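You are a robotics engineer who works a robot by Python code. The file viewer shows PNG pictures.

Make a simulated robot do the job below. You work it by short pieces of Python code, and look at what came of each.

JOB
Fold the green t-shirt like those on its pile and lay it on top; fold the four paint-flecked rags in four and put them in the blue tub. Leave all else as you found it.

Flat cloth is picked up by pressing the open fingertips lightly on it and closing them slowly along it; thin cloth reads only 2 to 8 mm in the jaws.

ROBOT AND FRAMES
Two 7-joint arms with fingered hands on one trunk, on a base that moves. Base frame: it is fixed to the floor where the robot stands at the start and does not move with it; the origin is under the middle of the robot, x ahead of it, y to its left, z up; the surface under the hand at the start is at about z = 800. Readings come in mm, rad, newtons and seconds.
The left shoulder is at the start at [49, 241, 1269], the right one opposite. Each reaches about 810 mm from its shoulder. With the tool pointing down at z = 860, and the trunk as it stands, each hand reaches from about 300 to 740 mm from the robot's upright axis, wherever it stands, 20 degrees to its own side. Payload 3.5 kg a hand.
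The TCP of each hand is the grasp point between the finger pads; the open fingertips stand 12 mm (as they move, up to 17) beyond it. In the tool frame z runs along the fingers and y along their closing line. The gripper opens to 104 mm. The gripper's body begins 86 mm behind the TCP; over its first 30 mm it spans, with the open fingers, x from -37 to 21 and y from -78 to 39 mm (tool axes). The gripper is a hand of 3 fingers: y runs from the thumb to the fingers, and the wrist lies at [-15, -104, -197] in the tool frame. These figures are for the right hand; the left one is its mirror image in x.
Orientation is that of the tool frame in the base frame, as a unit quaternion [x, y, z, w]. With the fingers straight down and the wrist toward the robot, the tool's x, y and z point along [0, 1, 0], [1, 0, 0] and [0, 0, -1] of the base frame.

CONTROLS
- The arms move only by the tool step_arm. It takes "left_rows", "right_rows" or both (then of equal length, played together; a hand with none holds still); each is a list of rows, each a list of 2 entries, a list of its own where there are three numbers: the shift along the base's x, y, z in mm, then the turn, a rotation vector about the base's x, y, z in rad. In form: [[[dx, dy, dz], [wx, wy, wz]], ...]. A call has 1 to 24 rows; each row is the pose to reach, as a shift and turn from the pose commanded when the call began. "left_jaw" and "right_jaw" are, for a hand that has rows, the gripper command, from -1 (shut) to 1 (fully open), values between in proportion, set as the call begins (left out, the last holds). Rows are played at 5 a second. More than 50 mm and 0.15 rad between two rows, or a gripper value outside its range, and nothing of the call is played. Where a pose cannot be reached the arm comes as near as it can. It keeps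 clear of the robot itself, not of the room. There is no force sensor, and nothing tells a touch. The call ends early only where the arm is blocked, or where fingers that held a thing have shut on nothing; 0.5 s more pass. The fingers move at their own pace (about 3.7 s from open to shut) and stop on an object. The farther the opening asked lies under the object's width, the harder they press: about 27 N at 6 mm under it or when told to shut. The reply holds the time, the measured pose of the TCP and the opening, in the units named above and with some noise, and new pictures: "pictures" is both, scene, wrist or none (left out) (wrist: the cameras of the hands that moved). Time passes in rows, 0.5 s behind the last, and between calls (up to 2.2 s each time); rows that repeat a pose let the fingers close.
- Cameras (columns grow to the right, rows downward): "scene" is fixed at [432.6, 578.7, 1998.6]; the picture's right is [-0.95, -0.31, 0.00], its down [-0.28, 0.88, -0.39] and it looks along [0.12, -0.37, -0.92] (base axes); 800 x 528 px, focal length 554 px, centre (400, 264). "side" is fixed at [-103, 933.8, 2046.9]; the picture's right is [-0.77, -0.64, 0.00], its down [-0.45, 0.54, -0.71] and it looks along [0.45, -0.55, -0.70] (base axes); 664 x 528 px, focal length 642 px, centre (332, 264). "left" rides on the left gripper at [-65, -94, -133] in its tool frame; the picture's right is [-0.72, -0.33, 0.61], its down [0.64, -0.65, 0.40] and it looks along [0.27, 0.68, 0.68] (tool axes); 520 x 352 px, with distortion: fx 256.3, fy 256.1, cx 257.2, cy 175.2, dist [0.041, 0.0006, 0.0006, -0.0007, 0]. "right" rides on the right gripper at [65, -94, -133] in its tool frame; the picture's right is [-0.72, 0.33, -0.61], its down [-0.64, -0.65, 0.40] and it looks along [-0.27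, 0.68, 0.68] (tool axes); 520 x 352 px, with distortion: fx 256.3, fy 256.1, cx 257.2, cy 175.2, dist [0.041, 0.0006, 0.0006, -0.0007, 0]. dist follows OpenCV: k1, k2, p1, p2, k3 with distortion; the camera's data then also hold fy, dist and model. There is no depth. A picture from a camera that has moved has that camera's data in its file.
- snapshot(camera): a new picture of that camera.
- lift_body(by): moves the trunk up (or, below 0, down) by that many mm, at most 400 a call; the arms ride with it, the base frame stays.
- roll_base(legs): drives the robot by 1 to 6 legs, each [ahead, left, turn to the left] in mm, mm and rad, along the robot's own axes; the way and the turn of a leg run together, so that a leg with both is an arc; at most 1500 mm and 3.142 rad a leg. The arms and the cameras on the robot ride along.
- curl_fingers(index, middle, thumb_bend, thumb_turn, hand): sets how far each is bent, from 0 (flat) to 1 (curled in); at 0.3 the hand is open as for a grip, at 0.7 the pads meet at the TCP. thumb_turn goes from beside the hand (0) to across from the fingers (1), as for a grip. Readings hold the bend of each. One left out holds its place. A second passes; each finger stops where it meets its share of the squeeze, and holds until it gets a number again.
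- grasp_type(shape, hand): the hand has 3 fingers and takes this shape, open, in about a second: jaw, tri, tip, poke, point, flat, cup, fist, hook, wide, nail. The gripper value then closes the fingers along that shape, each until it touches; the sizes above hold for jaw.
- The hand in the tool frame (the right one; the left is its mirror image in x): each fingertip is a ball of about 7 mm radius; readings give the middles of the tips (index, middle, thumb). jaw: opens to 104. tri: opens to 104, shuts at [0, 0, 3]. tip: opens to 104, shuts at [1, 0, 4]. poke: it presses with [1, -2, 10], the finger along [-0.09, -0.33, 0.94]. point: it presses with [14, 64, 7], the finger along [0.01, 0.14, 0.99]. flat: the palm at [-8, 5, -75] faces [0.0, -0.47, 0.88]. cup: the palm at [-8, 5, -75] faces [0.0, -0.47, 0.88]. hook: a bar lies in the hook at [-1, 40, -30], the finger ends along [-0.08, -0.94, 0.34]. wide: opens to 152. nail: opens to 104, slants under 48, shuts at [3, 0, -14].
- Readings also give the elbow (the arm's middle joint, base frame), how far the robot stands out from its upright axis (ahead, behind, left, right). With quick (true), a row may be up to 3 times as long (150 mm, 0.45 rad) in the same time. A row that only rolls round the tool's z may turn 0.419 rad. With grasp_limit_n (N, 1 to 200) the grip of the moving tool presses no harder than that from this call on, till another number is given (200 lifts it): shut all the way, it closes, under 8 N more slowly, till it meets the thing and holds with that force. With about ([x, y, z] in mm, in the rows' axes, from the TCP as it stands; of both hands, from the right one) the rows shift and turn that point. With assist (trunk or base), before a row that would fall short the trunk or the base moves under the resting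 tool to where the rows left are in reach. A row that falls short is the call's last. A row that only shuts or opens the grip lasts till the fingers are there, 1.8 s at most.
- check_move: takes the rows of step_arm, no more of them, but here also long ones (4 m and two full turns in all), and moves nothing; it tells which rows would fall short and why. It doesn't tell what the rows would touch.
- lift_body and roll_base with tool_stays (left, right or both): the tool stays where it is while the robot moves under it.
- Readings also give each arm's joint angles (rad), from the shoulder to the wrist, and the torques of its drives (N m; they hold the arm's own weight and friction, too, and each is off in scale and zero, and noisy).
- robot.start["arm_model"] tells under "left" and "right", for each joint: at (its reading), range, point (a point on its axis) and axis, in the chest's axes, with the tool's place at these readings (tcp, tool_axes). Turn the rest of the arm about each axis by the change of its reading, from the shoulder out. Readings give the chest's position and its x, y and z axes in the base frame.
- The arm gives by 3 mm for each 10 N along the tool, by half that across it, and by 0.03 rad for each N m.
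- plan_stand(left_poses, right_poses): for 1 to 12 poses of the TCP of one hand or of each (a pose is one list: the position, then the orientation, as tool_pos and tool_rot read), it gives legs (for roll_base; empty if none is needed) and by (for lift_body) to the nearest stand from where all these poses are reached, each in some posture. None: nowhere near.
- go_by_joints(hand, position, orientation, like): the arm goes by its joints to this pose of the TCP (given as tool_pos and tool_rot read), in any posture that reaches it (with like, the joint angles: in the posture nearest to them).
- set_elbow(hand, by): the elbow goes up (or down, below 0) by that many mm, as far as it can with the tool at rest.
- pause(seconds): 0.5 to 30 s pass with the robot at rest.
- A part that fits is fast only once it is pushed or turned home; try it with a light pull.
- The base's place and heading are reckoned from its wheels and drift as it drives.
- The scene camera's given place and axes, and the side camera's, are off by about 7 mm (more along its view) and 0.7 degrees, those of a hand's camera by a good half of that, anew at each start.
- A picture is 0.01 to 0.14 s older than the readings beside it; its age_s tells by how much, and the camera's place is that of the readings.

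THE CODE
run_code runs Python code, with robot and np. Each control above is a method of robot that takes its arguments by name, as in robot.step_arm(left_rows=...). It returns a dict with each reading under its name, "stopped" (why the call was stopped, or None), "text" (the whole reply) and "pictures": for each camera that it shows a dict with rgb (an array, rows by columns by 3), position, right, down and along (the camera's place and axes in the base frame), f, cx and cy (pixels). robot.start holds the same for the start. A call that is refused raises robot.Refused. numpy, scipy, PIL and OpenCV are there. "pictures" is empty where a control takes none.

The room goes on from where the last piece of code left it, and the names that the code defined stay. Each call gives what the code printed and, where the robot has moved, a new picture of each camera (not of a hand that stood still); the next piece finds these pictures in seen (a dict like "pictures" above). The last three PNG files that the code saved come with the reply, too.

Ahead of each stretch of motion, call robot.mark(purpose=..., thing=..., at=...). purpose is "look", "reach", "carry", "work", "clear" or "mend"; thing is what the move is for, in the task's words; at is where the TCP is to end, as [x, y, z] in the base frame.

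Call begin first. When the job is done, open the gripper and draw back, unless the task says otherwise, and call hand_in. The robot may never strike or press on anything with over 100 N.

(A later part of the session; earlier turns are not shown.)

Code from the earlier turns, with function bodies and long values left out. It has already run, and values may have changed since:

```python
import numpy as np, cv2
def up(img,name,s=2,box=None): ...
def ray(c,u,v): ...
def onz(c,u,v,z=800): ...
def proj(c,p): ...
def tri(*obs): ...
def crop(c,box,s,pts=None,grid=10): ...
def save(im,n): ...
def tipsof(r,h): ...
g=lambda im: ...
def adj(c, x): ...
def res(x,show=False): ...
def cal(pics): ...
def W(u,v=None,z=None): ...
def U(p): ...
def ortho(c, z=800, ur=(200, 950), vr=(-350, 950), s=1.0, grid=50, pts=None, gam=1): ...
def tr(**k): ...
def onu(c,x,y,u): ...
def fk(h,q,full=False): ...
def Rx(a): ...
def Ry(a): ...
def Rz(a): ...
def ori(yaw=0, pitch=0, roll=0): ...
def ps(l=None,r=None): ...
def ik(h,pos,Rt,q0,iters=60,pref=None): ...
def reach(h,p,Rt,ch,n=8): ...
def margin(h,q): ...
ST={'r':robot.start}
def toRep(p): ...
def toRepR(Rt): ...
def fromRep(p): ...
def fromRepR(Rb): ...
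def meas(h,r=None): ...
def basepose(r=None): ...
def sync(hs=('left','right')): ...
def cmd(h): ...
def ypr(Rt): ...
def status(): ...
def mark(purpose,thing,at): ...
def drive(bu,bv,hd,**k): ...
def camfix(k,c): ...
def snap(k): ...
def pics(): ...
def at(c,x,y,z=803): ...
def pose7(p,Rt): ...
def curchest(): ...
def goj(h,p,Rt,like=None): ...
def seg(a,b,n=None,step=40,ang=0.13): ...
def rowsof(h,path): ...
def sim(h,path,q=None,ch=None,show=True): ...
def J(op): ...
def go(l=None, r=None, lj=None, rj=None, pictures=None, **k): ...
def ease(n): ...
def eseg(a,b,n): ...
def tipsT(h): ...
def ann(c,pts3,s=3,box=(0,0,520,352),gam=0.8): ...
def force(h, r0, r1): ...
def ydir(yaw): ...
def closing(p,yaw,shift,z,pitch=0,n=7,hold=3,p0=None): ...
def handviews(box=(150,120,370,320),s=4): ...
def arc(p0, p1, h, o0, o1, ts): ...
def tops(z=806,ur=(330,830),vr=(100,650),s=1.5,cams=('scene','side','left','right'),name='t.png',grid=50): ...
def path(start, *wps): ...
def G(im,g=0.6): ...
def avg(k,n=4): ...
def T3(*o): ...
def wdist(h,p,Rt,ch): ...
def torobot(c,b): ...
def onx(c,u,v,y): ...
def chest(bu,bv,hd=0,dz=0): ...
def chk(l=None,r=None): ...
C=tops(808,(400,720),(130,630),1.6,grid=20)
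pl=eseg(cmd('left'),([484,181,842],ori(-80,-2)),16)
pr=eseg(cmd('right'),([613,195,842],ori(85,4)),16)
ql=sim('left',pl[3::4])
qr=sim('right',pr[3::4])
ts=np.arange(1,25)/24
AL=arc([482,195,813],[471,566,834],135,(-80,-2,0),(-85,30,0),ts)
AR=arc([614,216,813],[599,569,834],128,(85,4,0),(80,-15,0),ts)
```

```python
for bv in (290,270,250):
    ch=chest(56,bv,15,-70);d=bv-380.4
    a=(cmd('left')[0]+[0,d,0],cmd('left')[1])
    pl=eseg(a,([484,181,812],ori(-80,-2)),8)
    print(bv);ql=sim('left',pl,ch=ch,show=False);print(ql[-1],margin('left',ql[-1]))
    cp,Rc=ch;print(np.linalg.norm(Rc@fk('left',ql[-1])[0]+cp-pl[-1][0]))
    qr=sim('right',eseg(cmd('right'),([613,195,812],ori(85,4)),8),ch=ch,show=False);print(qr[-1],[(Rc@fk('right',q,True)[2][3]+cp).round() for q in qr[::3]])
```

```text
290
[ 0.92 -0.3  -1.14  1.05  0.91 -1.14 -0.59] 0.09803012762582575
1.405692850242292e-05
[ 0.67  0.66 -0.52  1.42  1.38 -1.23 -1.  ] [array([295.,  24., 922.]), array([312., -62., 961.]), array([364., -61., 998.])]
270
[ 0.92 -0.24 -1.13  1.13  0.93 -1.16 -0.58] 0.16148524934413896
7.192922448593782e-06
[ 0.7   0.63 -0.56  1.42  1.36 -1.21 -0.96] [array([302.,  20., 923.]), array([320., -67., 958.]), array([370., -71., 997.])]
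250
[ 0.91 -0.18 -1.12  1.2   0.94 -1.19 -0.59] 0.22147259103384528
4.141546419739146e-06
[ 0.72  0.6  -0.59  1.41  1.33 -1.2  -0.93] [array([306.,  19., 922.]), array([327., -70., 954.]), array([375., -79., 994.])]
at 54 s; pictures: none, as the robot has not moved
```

```python
mark('reach','green t-shirt',[484,181,842])
r=drive(54,275,15,tool_stays='right');status()
pl=eseg(cmd('left'),([484,181,842],ori(-80,-2)),15)
pr=eseg(cmd('right'),([613,195,842],ori(85,4)),15)
for i,(p,Rt) in enumerate(pl): p[2]+=12*np.sin(np.pi*(i+1)/15)
x=robot.check_move(left_rows=rowsof('left',pl),right_rows=rowsof('right',pr));print(x['text'])
if 'every row is in reach' in x['text']:
    go(pl,pr,32,32);status()
    C={k:snap(k) for k in ('left','right')}
    save(np.hstack([ortho(C['left'],805,(440,640),(130,290),5,10,tipsT('left')),ortho(C['right'],805,(480,680),(130,290),5,10,tipsT('right'))]),'b.png')
```

```text
t 57.1 stopped: None base [ 54.9 277.1  15. ] chest [ 101.  287. 1201.] bow 7.5
  left [494.6 462.1 880.9] [-10.    0.1   0.1] cmd [494.6 462.1 880.9] open 24.6 q [ 0.64  0.33 -0.72  2.02  0.36 -1.54  0.45] elb [192. 643. 954.]
  right [463.8 255.6 880.5] [ 4.7 -7.9 -0.2] cmd [463.8 255.6 880.5] open 21.6 q [ 0.55  0.39 -0.8   2.29  0.17 -2.01  1.06] elb [338.   2. 946.]
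every row is in reach
left fingertips at the last pose, as now bent (base frame): [[411.0, 303.0, 837.0], [426.0, 311.0, 837.0], [399.0, 339.0, 840.0]]
right fingertips at the last pose, as now bent (base frame): [[517.0, 390.0, 839.0], [533.0, 394.0, 839.0], [530.0, 356.0, 838.0]]
t 60.6 stopped: None base [ 54.9 277.1  15. ] chest [ 101.  287. 1201.] bow 7.5
  left [483.9 181.  842.2] [-80.1  -2.2   0.3] cmd [484. 181. 842.] open 33.5 q [ 1.1  -0.2  -1.33  1.19  1.13 -1.08 -0.43] elb [ 315.  505. 1041.]
  right [613.2 195.6 841.4] [85.   4.2 -0. ] cmd [613. 195. 842.] open 31.8 q [ 0.77  0.73 -0.66  1.48  1.45 -1.18 -0.9 ] elb [ 386.  -79. 1022.]
at 61 s; pictures: scene, right, left, side, b.png
```

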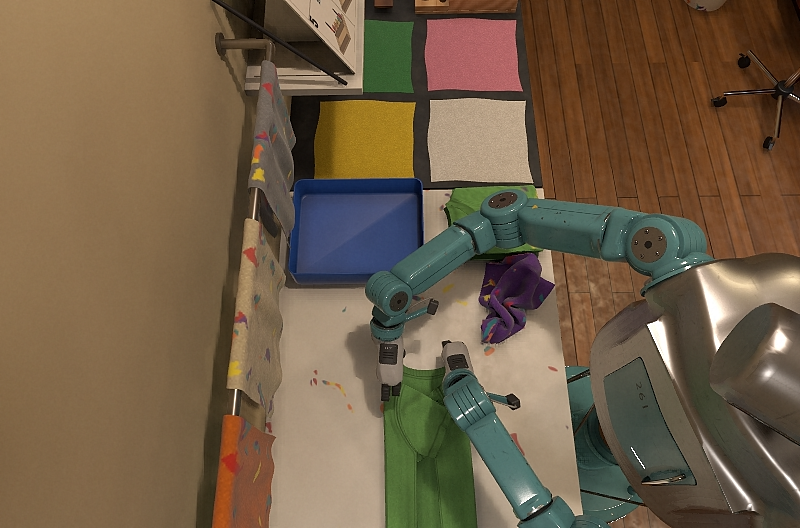

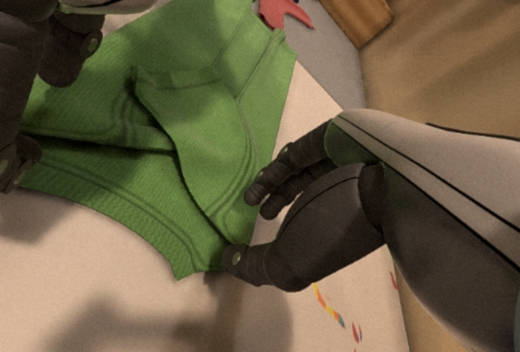

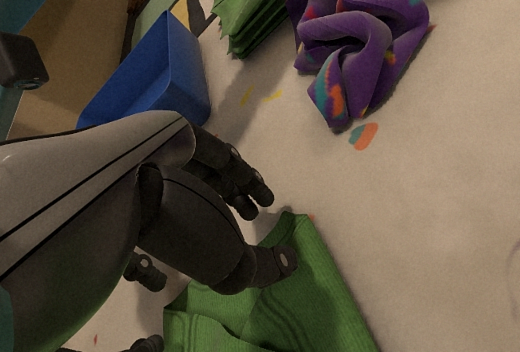

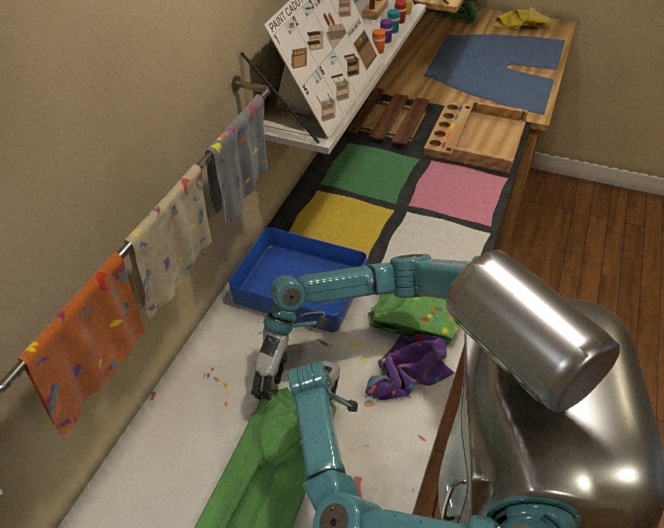

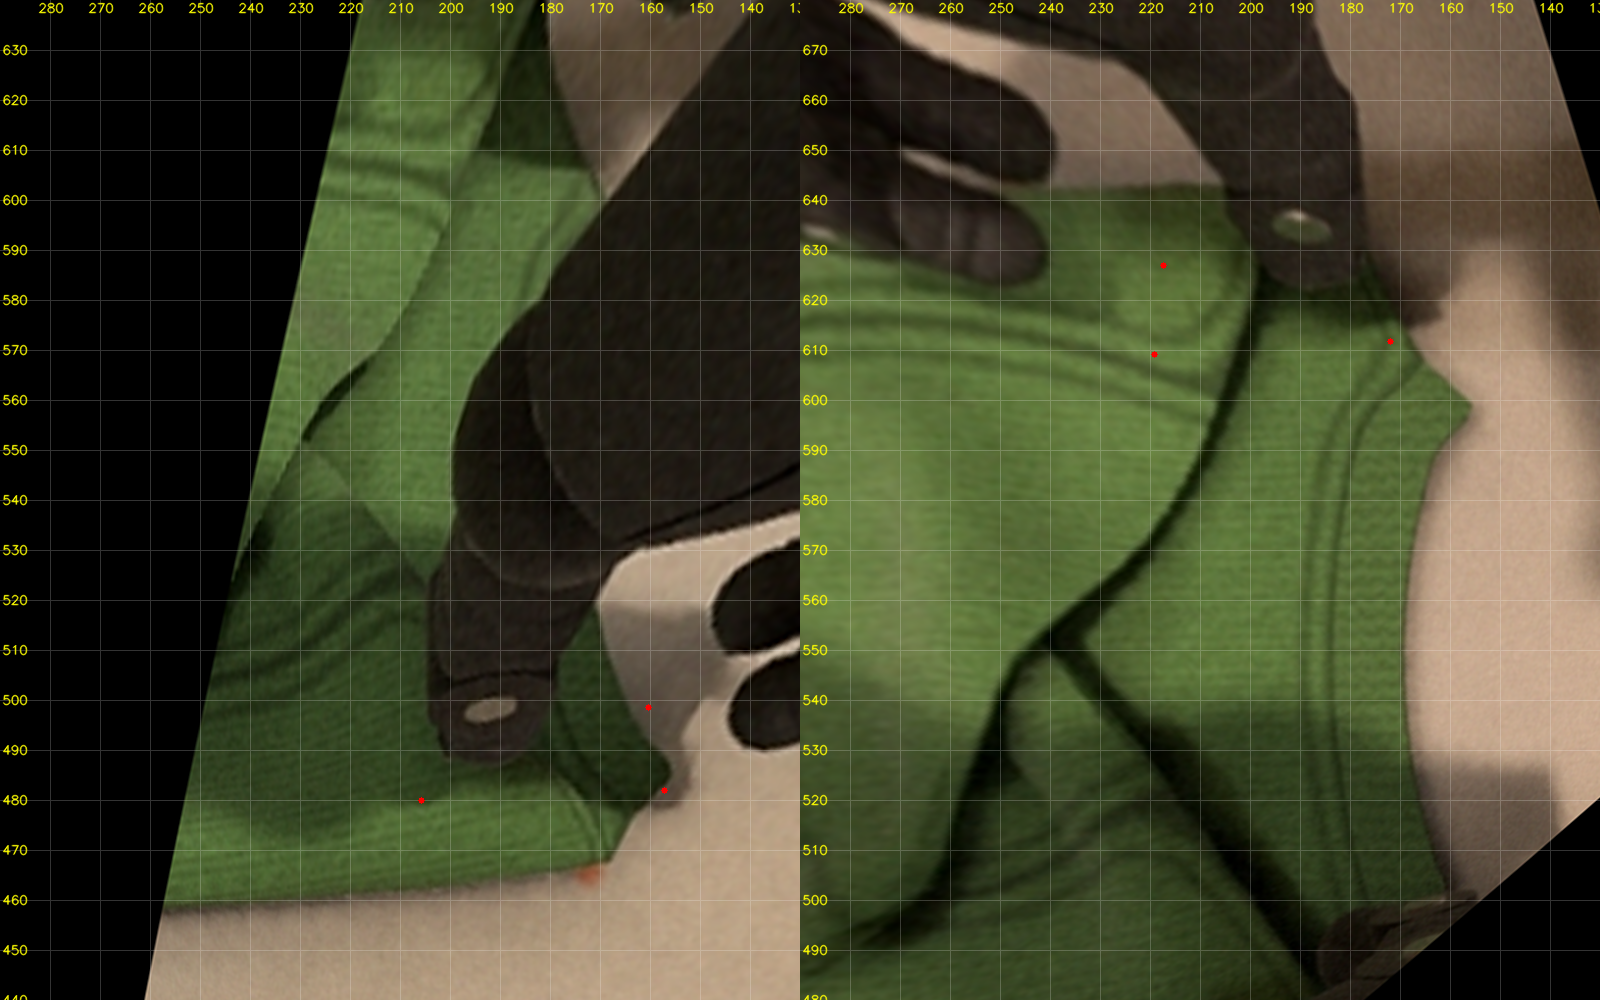

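```python
Lv=avg('left',4)
save(G(crop(Lv,(190,0,330,80),10),0.5),'a.png')
save(G(crop(Lv,(270,0,450,160),7),0.6),'b.png')
PURP={'L1':Lv}
```

```text
at 61 s; pictures: a.png, b.png
```

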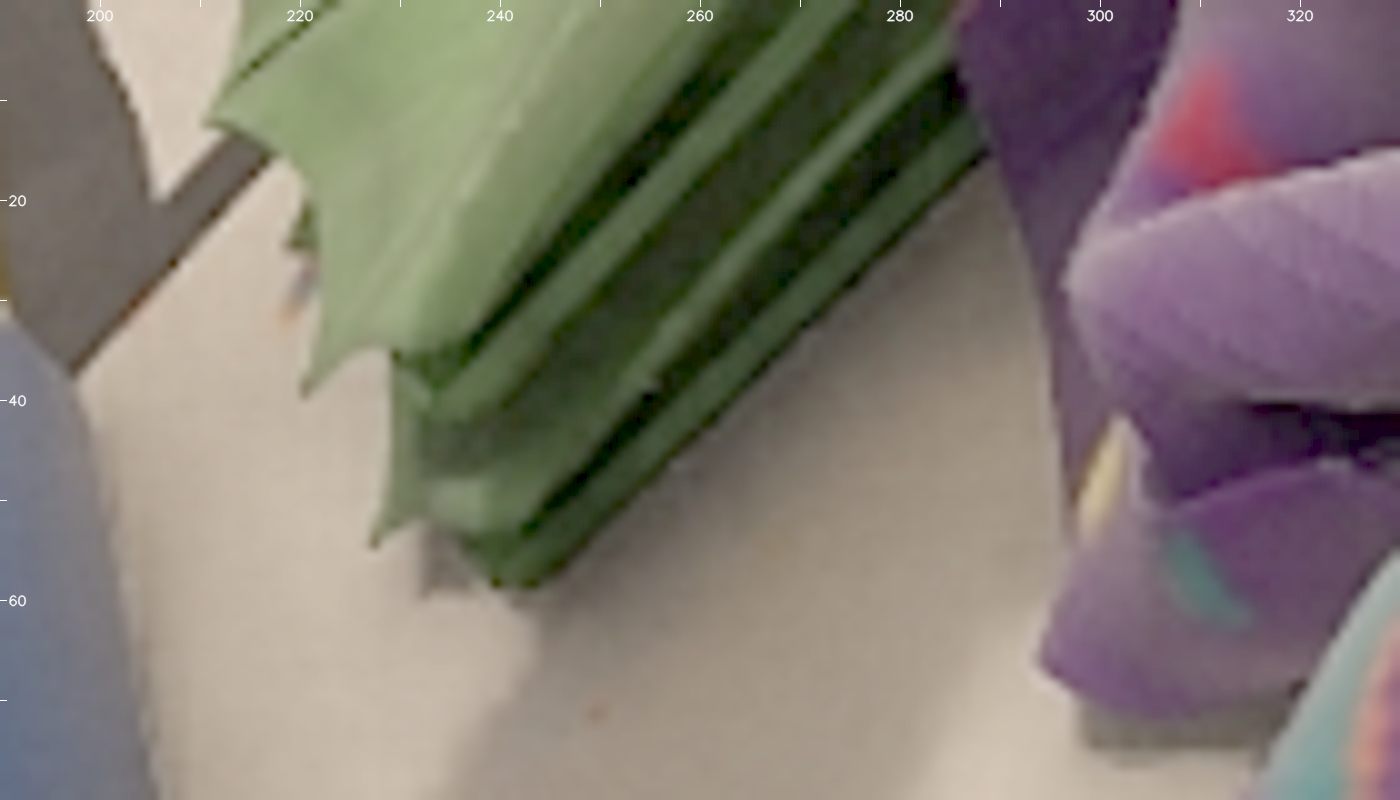

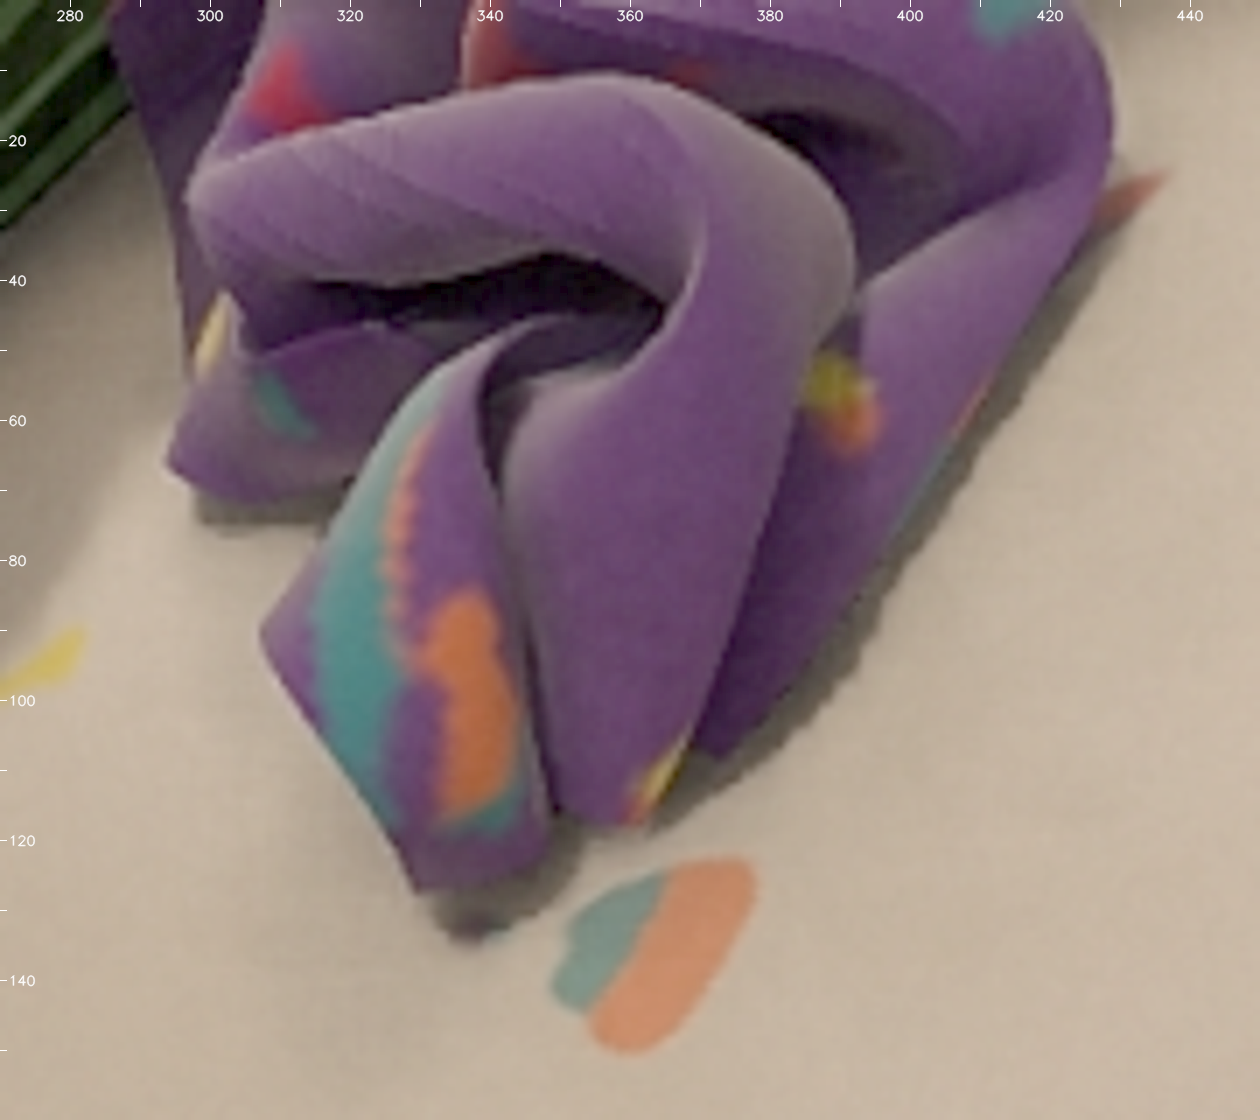

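```python
gl=np.array([484,179.5,811.]);gr=np.array([615,191.5,811.])
go(eseg(cmd('left'),(gl,ori(-80,-2)),4),eseg(cmd('right'),(gr,ori(85,4)),4));status()
mark('work','green t-shirt',gr+ydir(85)*19)
go(closing(gl,-80,-13,810,-2,hold=2),closing(gr,85,19,810,4,hold=2),0,0);status()
for h in ('left','right'):print(ST['r'][h+'_fingertips'],tipsT(h))
C=handviews((150,130,370,350),4)
```

```text
t 61.6 stopped: None base [ 54.9 277.1  15. ] chest [ 100.  288. 1202.] bow 7.5
  left [483.4 179.5 813.1] [-79.9  -2.3   0.4] cmd [484.  179.5 811. ] open 33.9 q [ 1.13 -0.2  -1.46  1.1   1.22 -0.95 -0.45] elb [ 319.  503. 1046.]
  right [614.4 192.7 814. ] [85.   4.1 -0.1] cmd [615.  191.5 811. ] open 32.2 q [ 0.74  0.7  -0.67  1.41  1.46 -1.14 -0.98] elb [ 381.  -73. 1014.]
t 63.9 stopped: None base [ 54.9 277.1  15. ] chest [ 100.  287. 1202.] bow 7.5
  left [481.9 192.  813.7] [-79.9  -2.1   0.4] cmd [481.7 192.3 810. ] open 0.0 q [ 1.18 -0.15 -1.52  1.16  1.28 -0.91 -0.42] elb [ 324.  519. 1053.]
  right [616.8 210.8 814.5] [85.   4.2 -0.2] cmd [616.7 210.4 810. ] open 0.0 q [ 0.77  0.66 -0.68  1.39  1.42 -1.14 -0.95] elb [ 387.  -62. 1012.]
[[-7.0, 2.1, 4.0], [10.9, 2.2, 4.2], [0.6, -12.2, 2.6]] [[475.39 188.83 809.57]
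 [493.03 191.86 809.5 ]
 [480.38 204.17 811.56]]
[[6.1, 3.1, 3.5], [-7.3, 2.3, 3.5], [1.8, -11.4, 4.5]] [[611.02 214.69 811.21]
 [624.3  212.73 811.21]
 [614.06 199.98 809.16]]
at 64 s; pictures: scene, right, left, side, h.png
```

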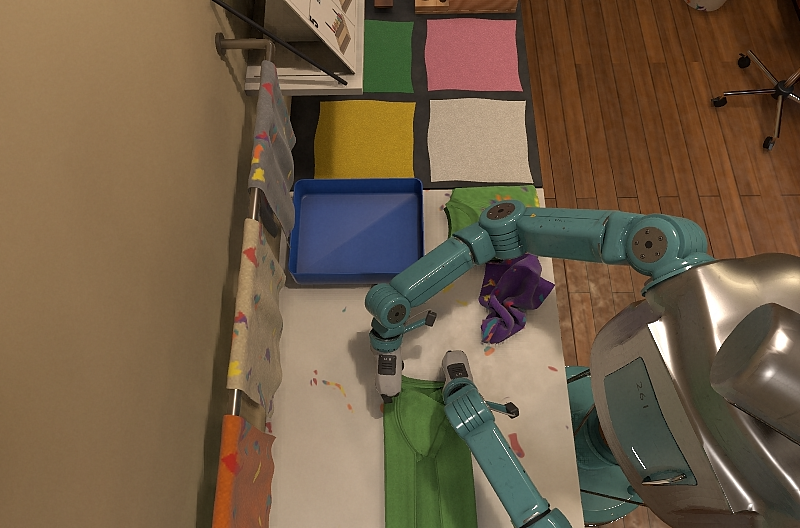

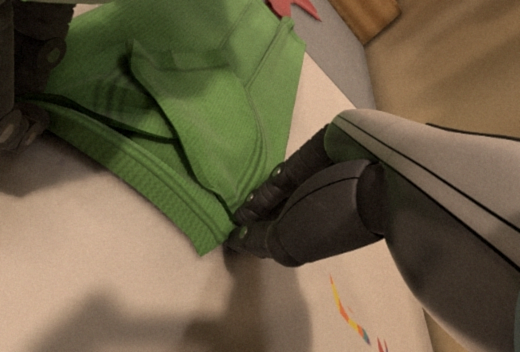

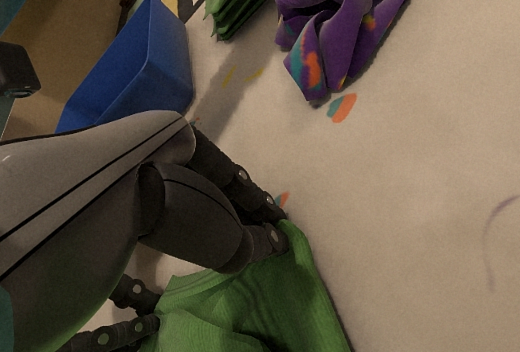

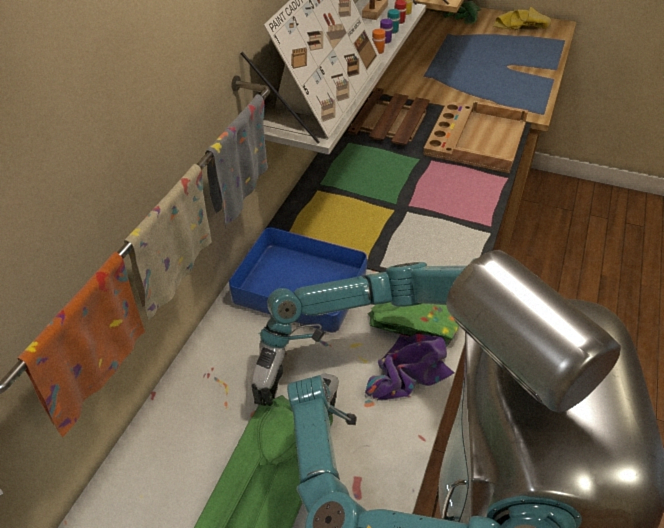

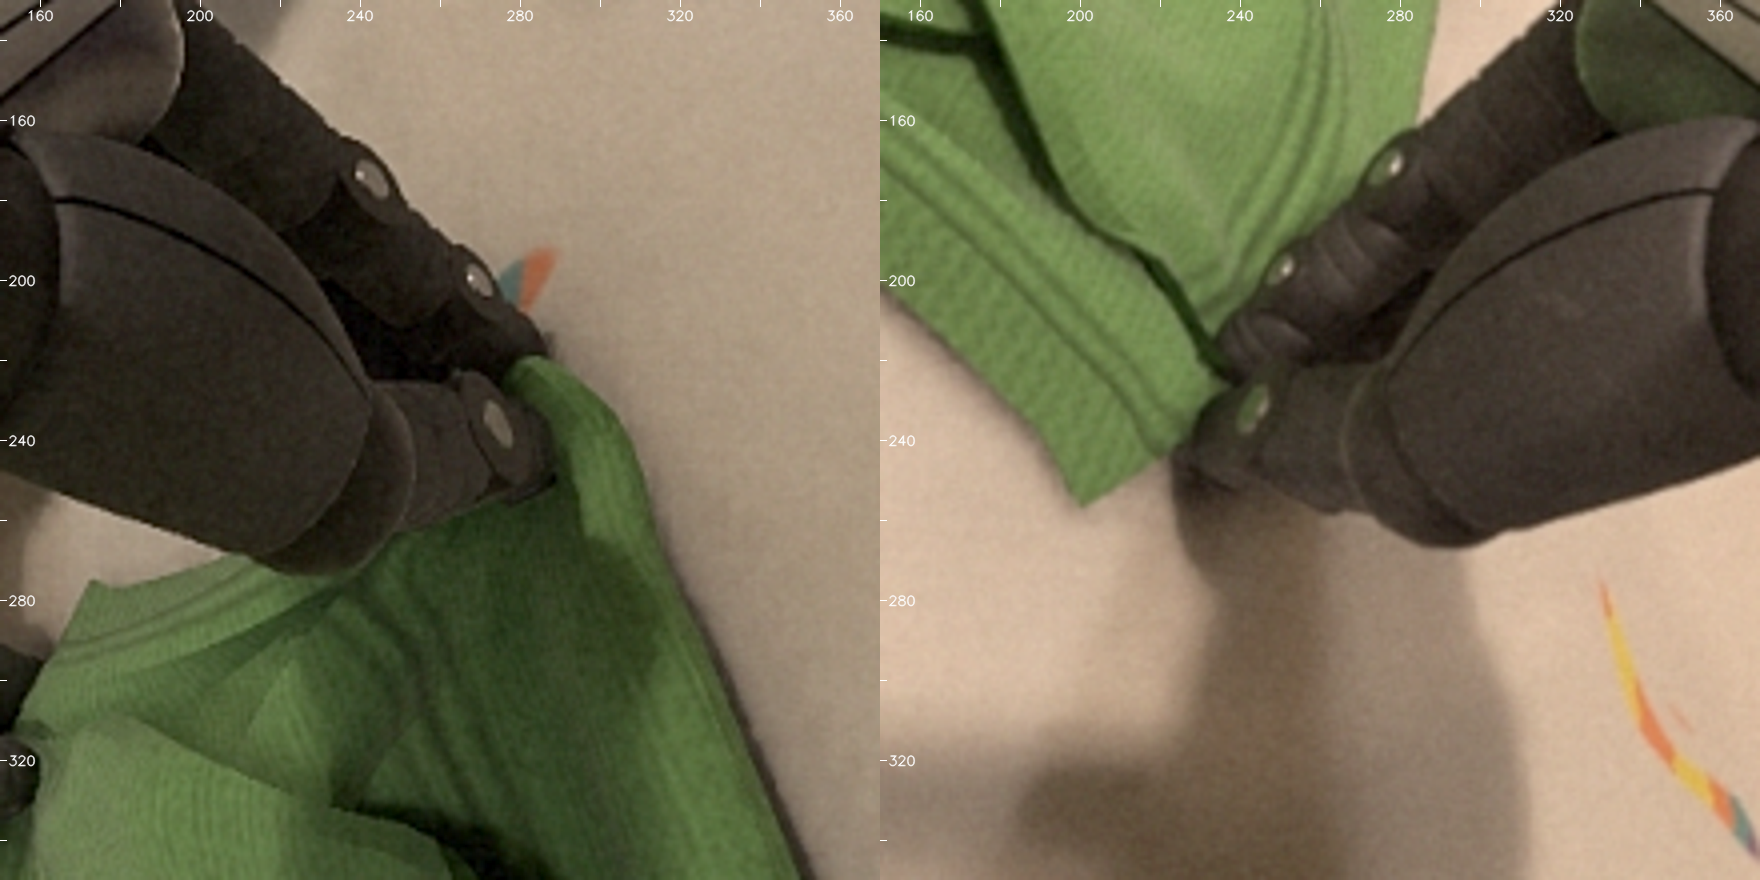

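```python
def spline(start,wps,n,ez=True):
    # smooth path through (pos,(yaw,pitch,roll)) waypoints, evenly paced by length
    from scipy.interpolate import PchipInterpolator as PI
    P_=[np.concatenate([start[0],ypr(start[1])])]+[np.concatenate([np.array(p,float),list(o)+[0]*(3-len(o))]) for p,o in wps]
    P_=np.array(P_);P_[0,3]+=360*np.round((P_[1,3]-P_[0,3])/360)
    d=np.sqrt((np.diff(P_[:,:3],axis=0)**2).sum(1)+(np.diff(P_[:,3:],axis=0)**2).sum(1)*9)
    s=np.concatenate([[0],np.cumsum(np.maximum(d,1e-3))]);f=PI(s/s[-1],P_)
    t=np.arange(1,n+1)/n
    if ez: t=0.5*t+0.5*t*t*(3-2*t)
    return [(x[:3],ori(*x[3:])) for x in f(t)]
mark('work','green t-shirt',[599,567,836])
pl=spline(cmd('left'),[([481,215,865],(-80,2)),([479,305,932],(-82,10))],8)
pr=spline(cmd('right'),[([616,231,863],(85,2)),([612,316,928],(84,-2))],8)
go(pl,pr)
r=drive(54,385,15);status()
```

```text
t 67.9 stopped: None base [ 51.9 383.7  14.7] chest [ 100.  396. 1201.] bow 7.5
  left [477.7 413.2 932.4] [-82.   10.    0.1] cmd [477.7 413.2 932.4] open 0.0 q [ 1.27  0.32 -1.31  1.66  1.55 -0.97 -0.53] elb [ 302.  770. 1081.]
  right [610.7 424.  928.3] [84.  -2.1  0.1] cmd [610.7 424.  928.3] open 0.0 q [ 1.08  0.45 -0.8   1.48  1.23 -1.37 -0.49] elb [ 442.  120. 1052.]
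at 68 s; pictures: scene, right, left, side
```

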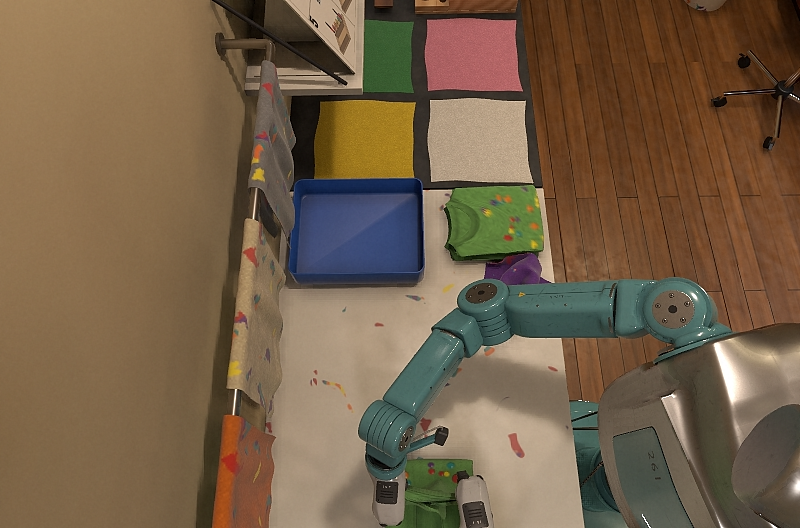

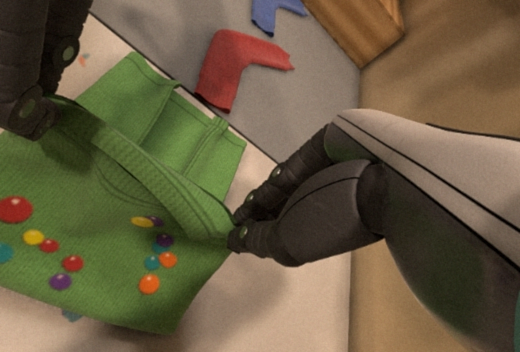

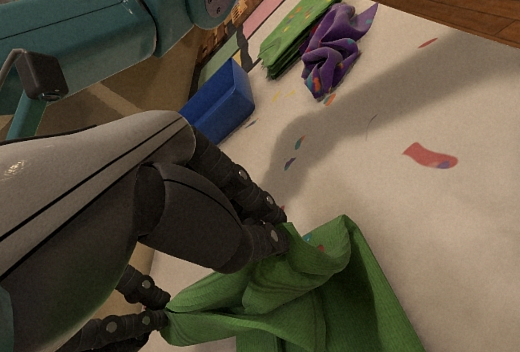

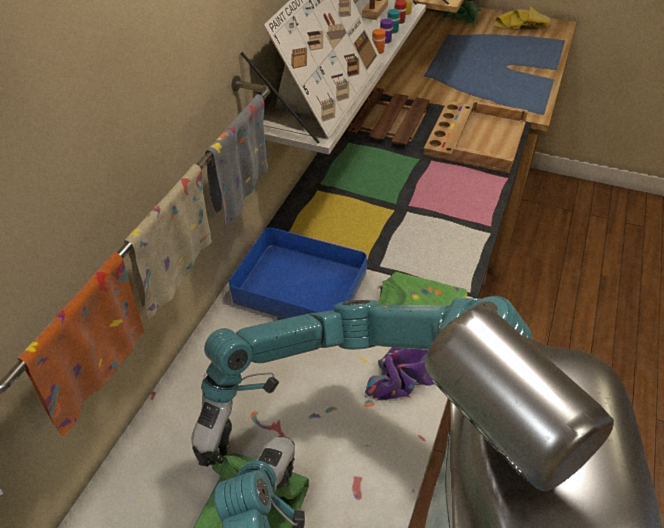

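```python
pl=spline(cmd('left'),([([474,500,905],(-84,20)),([471,562,836],(-85,30))]),10)
pr=spline(cmd('right'),([([608,507,903],(82,-8)),([605,563,836],(80,-14))]),10)
chk(pl,pr)
go(pl,pr);status()
C=tops(815,(400,700),(340,680),2.2,grid=20)
```

```text
every row is in reach
t 70.9 stopped: None base [ 51.9 384.1  14.7] chest [ 100.  397. 1202.] bow 7.5
  left [471.4 562.3 836.3] [-84.9  29.8  -0.1] cmd [471. 562. 836.] open 0.0 q [ 0.87  0.57 -1.02  1.32  2.1  -1.12 -1.53] elb [ 205.  822. 1012.]
  right [605.3 563.6 835.9] [ 80. -14.   0.] cmd [605. 563. 836.] open 0.0 q [ 1.27 -0.11 -1.11  0.67  1.1  -1.16 -0.49] elb [ 432.  296. 1085.]
at 71 s; pictures: scene, right, left, side, t.png
```

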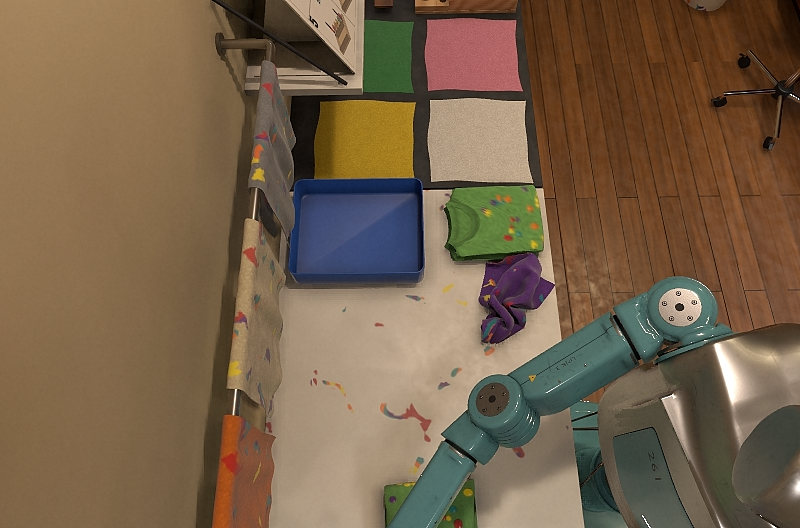

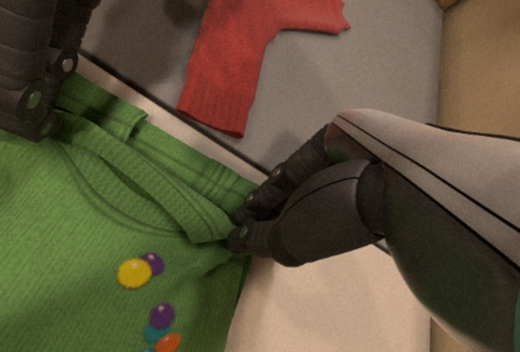

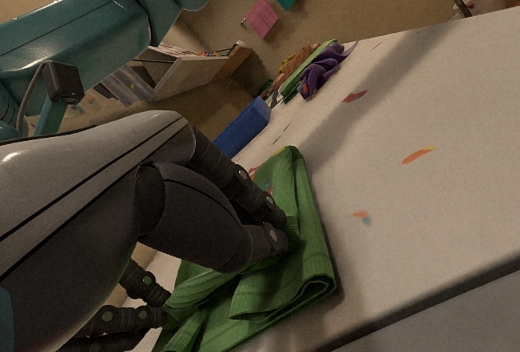

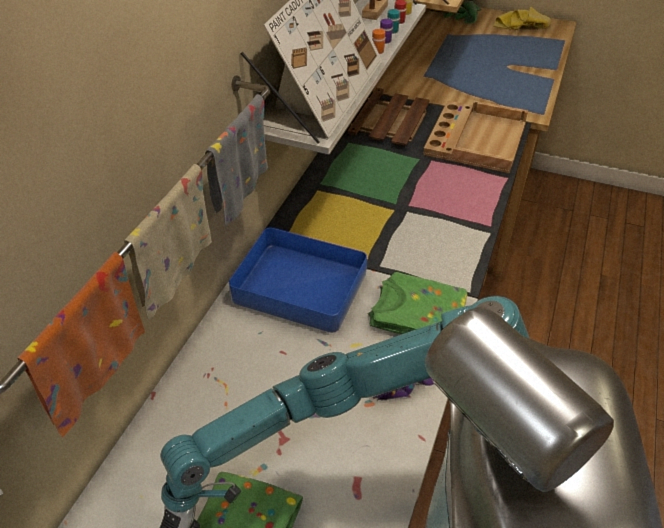

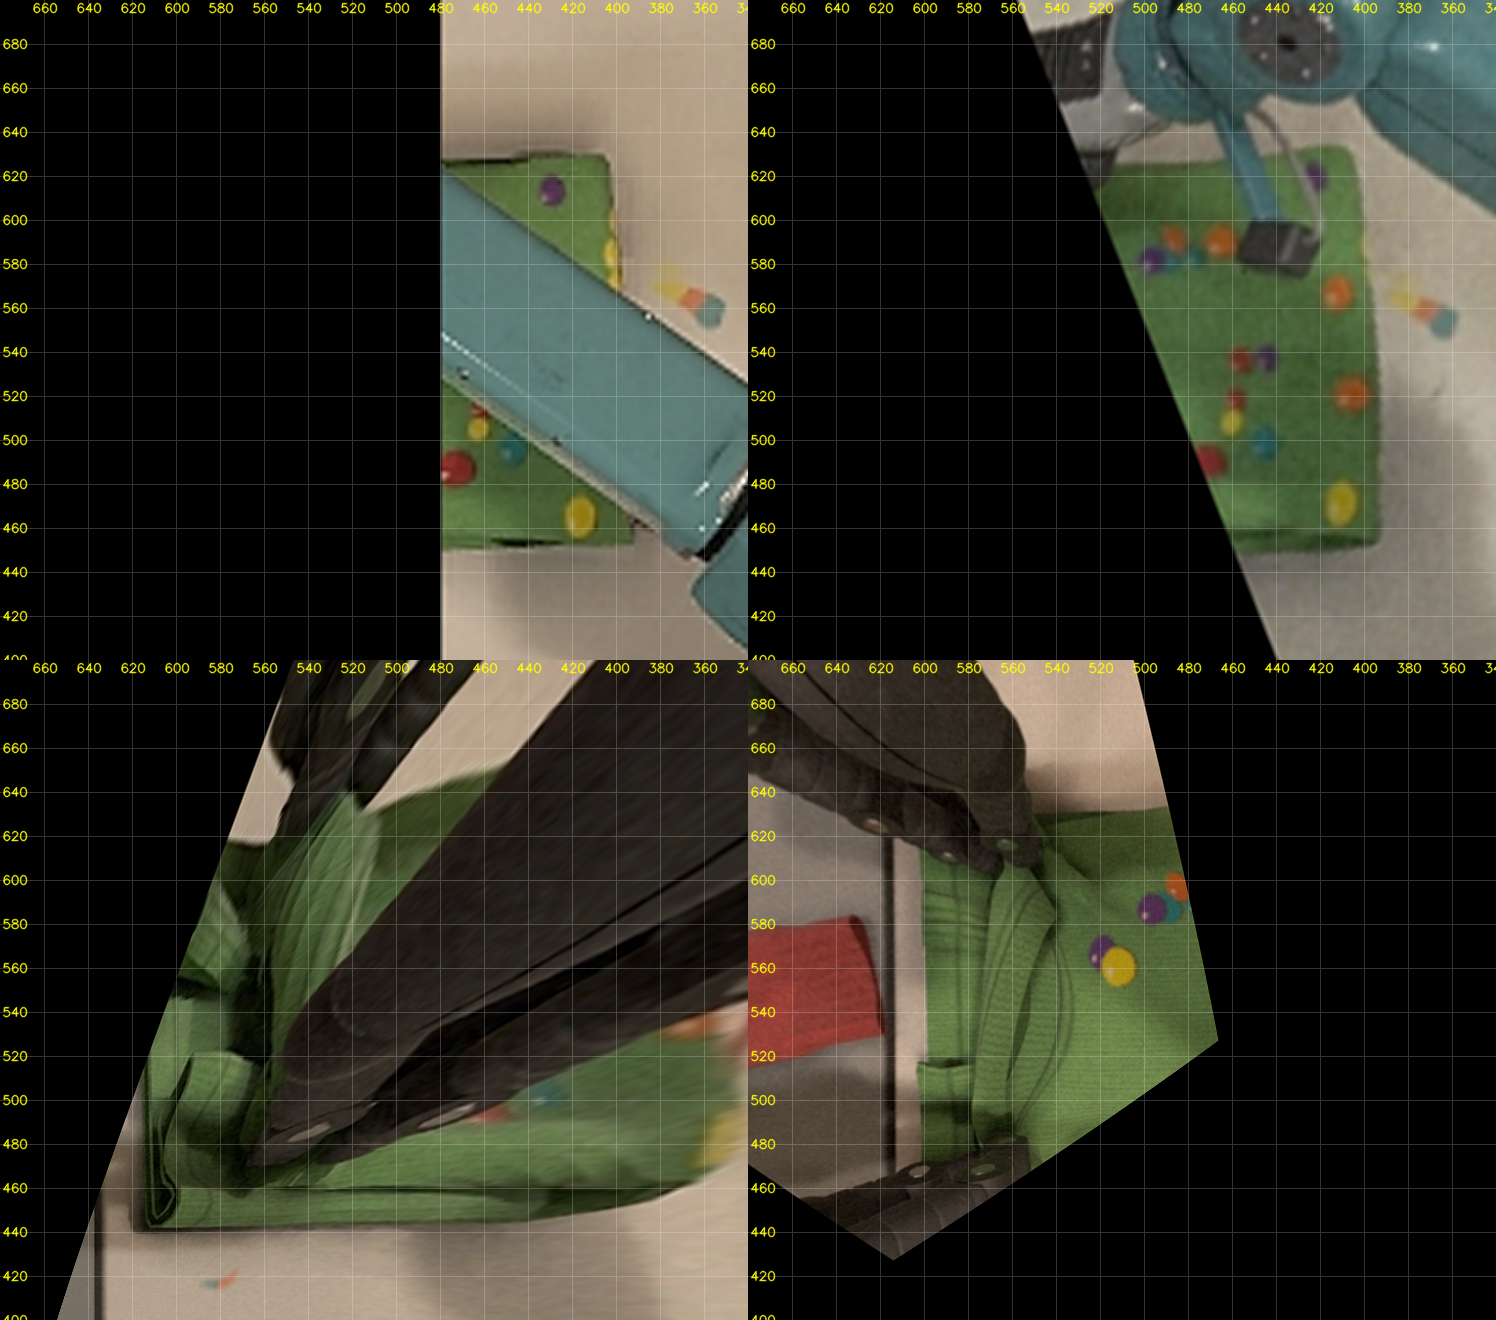

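```python
pl=path(cmd('left'),([469,574,835],ori(-86,24),4),([466,628,830],ori(-85,5),6),([455,630,900],ori(-70,0),3))
pr=path(cmd('right'),([604,574,835],ori(78,-8),4),([596,630,830],ori(72,12),6),([590,600,900],ori(75,10),3))
chk(pl,pr)
mark('clear','green t-shirt',pr[-1][0])
go(pl,pr,22,22);status()
C=tops(815,(400,700),(340,680),2.2,grid=20)
```

```text
every row is in reach
t 76.3 stopped: None base [ 51.9 384.1  14.7] chest [ 100.  397. 1201.] bow 7.5
  left [455.4 630.3 899.8] [-69.9  -0.   -0.1] cmd [455. 630. 900.] open 21.8 q [ 1.17  0.83 -1.21  1.82  1.6  -1.08 -0.65] elb [ 197.  882. 1094.]
  right [590.  600.6 899.8] [75. 10. -0.] cmd [590. 600. 900.] open 21.8 q [ 1.2   0.18 -1.17  1.26  1.1  -0.86 -0.13] elb [ 448.  212. 1062.]
at 76 s; pictures: scene, right, left, side, t.png
```

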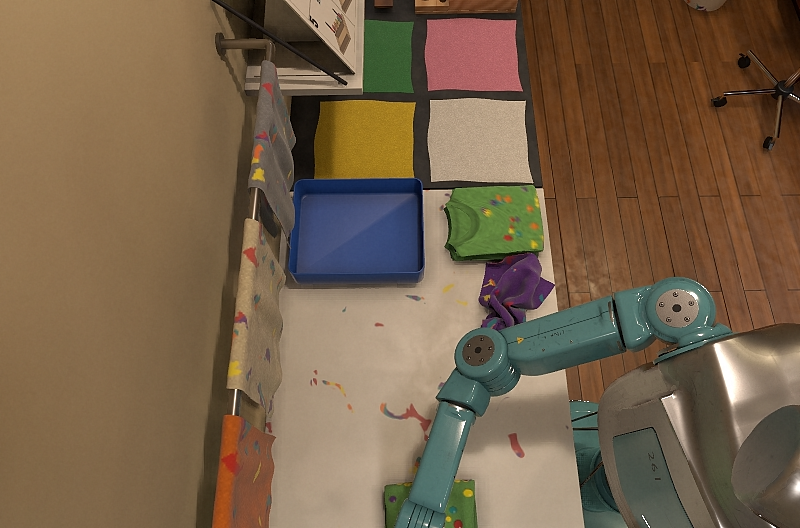

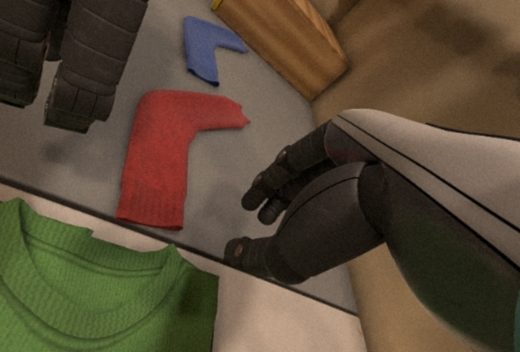

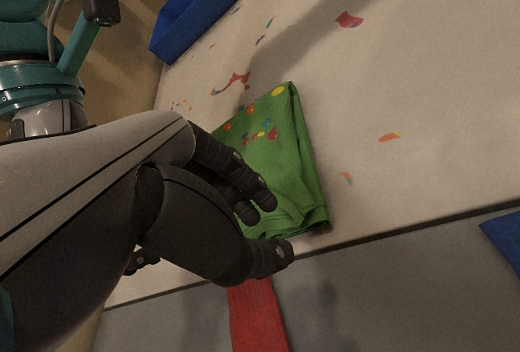

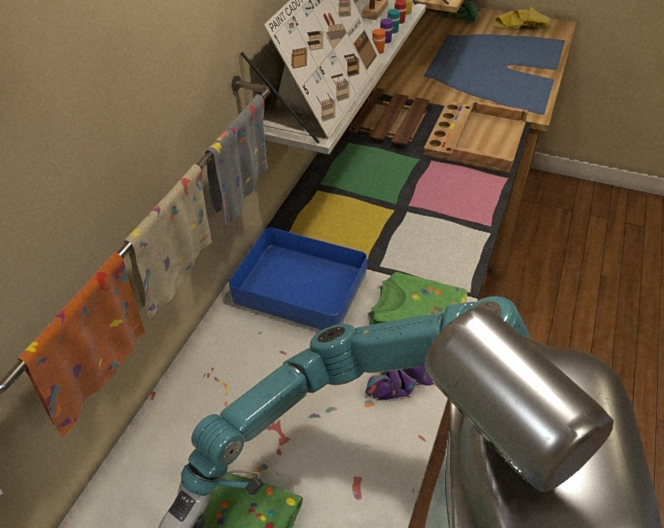

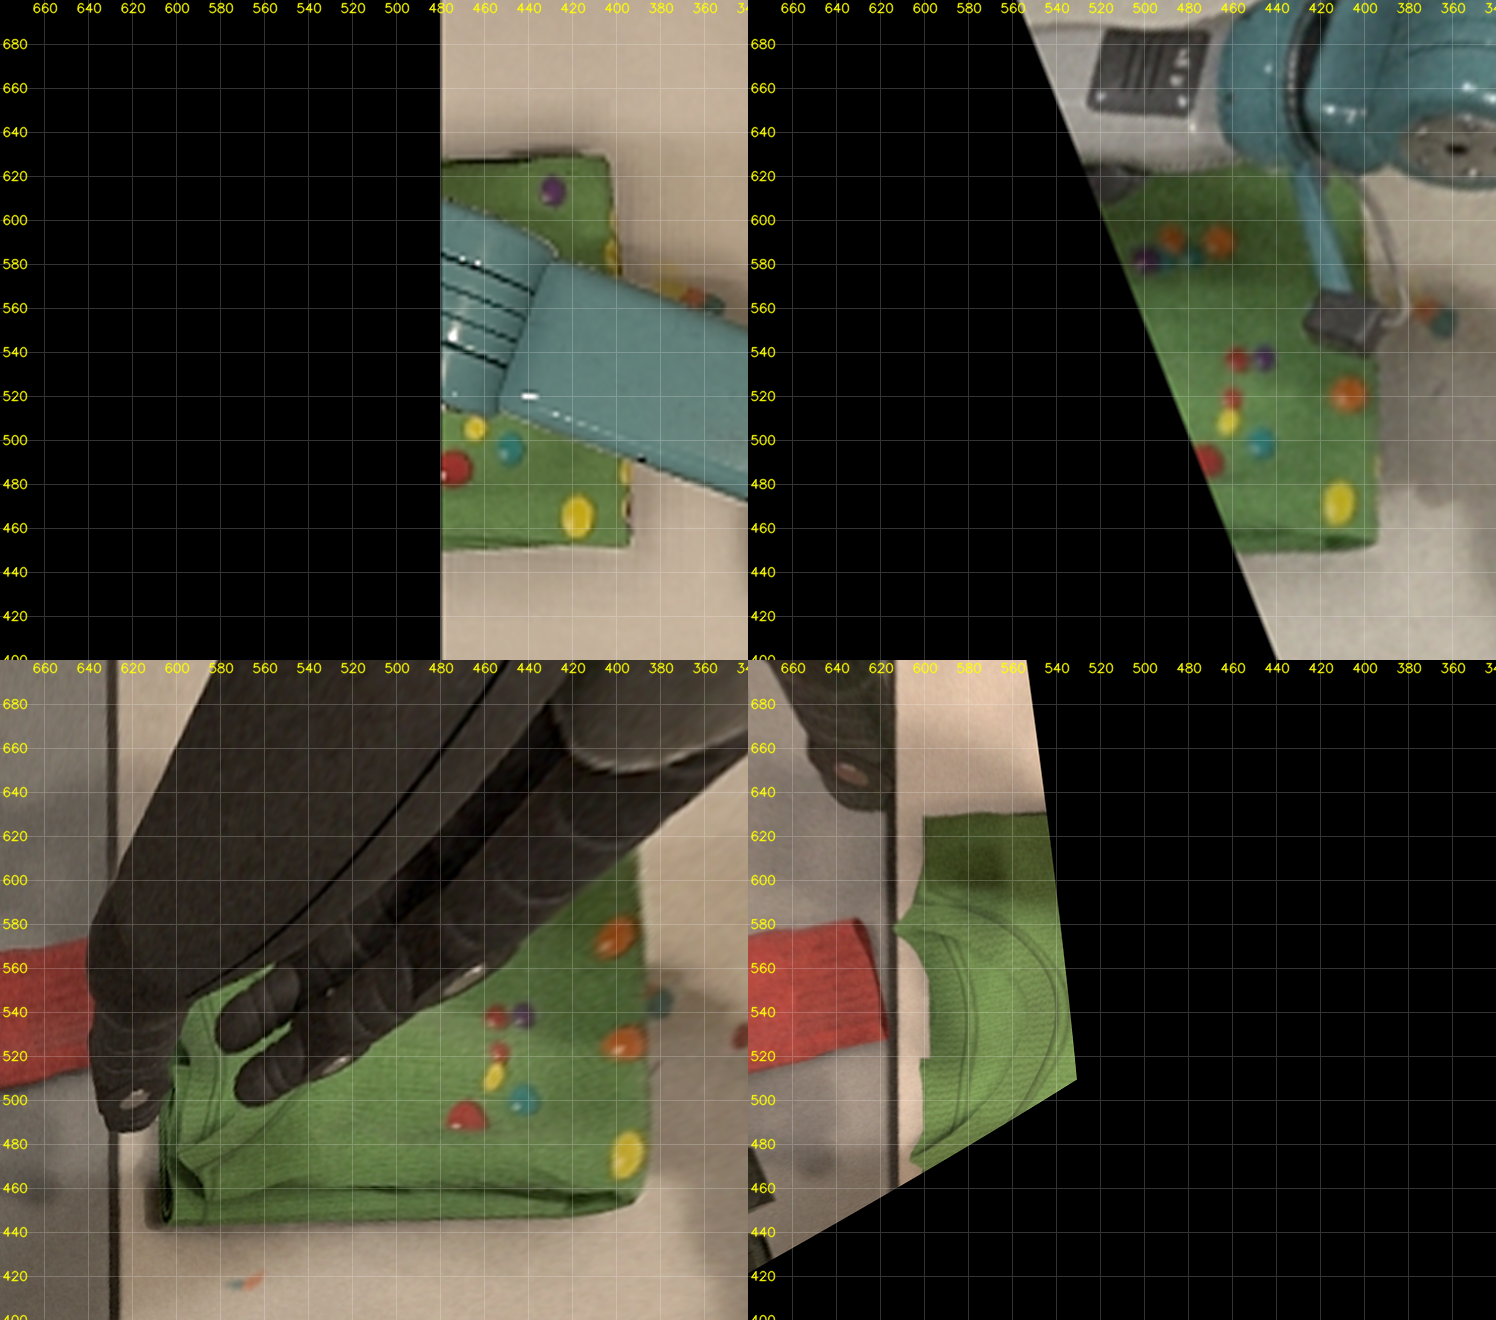

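```python
def best(h,p,Rt,ch,q0=None,n=5):
    cp,Rc=ch;pos=Rc.T@(np.array(p)-cp);Rr=Rc.T@Rt;b=(-1,None,None)
    for s in ([0.3,0.3,-0.6,1.6,0.1,-1.1,0.6],[0.8,0.6,-1.2,1.5,0.3,-1.0,1.1],[0.6,0.6,-0.6,1.5,1.2,-1.1,-0.6],[0.9,0.2,-1.4,1.4,-0.3,-0.9,2.0])[:n]:
        q,e1,e2=ik(h,pos,Rr,s,40)
        if e1<1.5 and e2<0.01 and margin(h,q)>b[0]: b=(margin(h,q),q,(Rc@fk(h,q,True)[2][3]+cp).round())
    return b
PL=([478,412,812],ori(70));PR=([606,420,812],ori(112))
out=[]
for bv in (100,160,220,280,340):
  for hd in (25,35,45,55):
    for dz in (0,-70):
        ch=chest(30,bv,hd,dz)
        d=[wdist('left',*PL,ch),wdist('right',*PR,ch)]
        if max(d)>570: continue
        a=best('left',*PL,ch);b=best('right',*PR,ch)
        out.append((round(min(a[0],b[0]),2),bv,hd,dz,np.round(d),a[1],a[2],b[1]))
for o in sorted(out,key=lambda o:-o[0])[:12]:print(*o)
Sn=snap('scene')
print([at(Sn,x,y,30) for x,y in ((718,101),(768,145),(744,62),(700,5))])
```

```text
0.09 280 25 -70 [521. 557.] [ 0.93 -0.29 -1.26  1.13  0.06 -1.92  1.91] [ 225.  511. 1008.] [ 1.31  0.35 -1.44  0.8   1.95 -1.05 -1.31]
0.06 220 35 -70 [535. 545.] [ 0.99 -0.34 -1.31  1.02  0.11 -1.77  1.8 ] [ 194.  473. 1024.] [ 1.29  0.49 -1.43  0.92  1.93 -0.97 -1.18]
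-1 160 45 -70 [557. 538.] None None [ 1.27  0.63 -1.41  0.99  1.91 -0.9  -1.08]
-1 220 45 -70 [567. 508.] None None [ 1.24  0.83 -1.44  1.22  1.94 -0.85 -1.07]
-1 280 35 -70 [553. 518.] None None [ 1.27  0.7  -1.46  1.15  1.95 -0.93 -1.17]
-1 340 25 -70 [548. 534.] None None [ 1.29  0.55 -1.47  1.02  1.97 -1.03 -1.3 ]
[array([ -777.8, -1157.5,    30. ]), array([-936.7, -929.7,   30. ]), array([ -941.3, -1372.6,    30. ]), array([ -815.3, -1717.2,    30. ])]
at 76 s; pictures: none, as the robot has not moved
```

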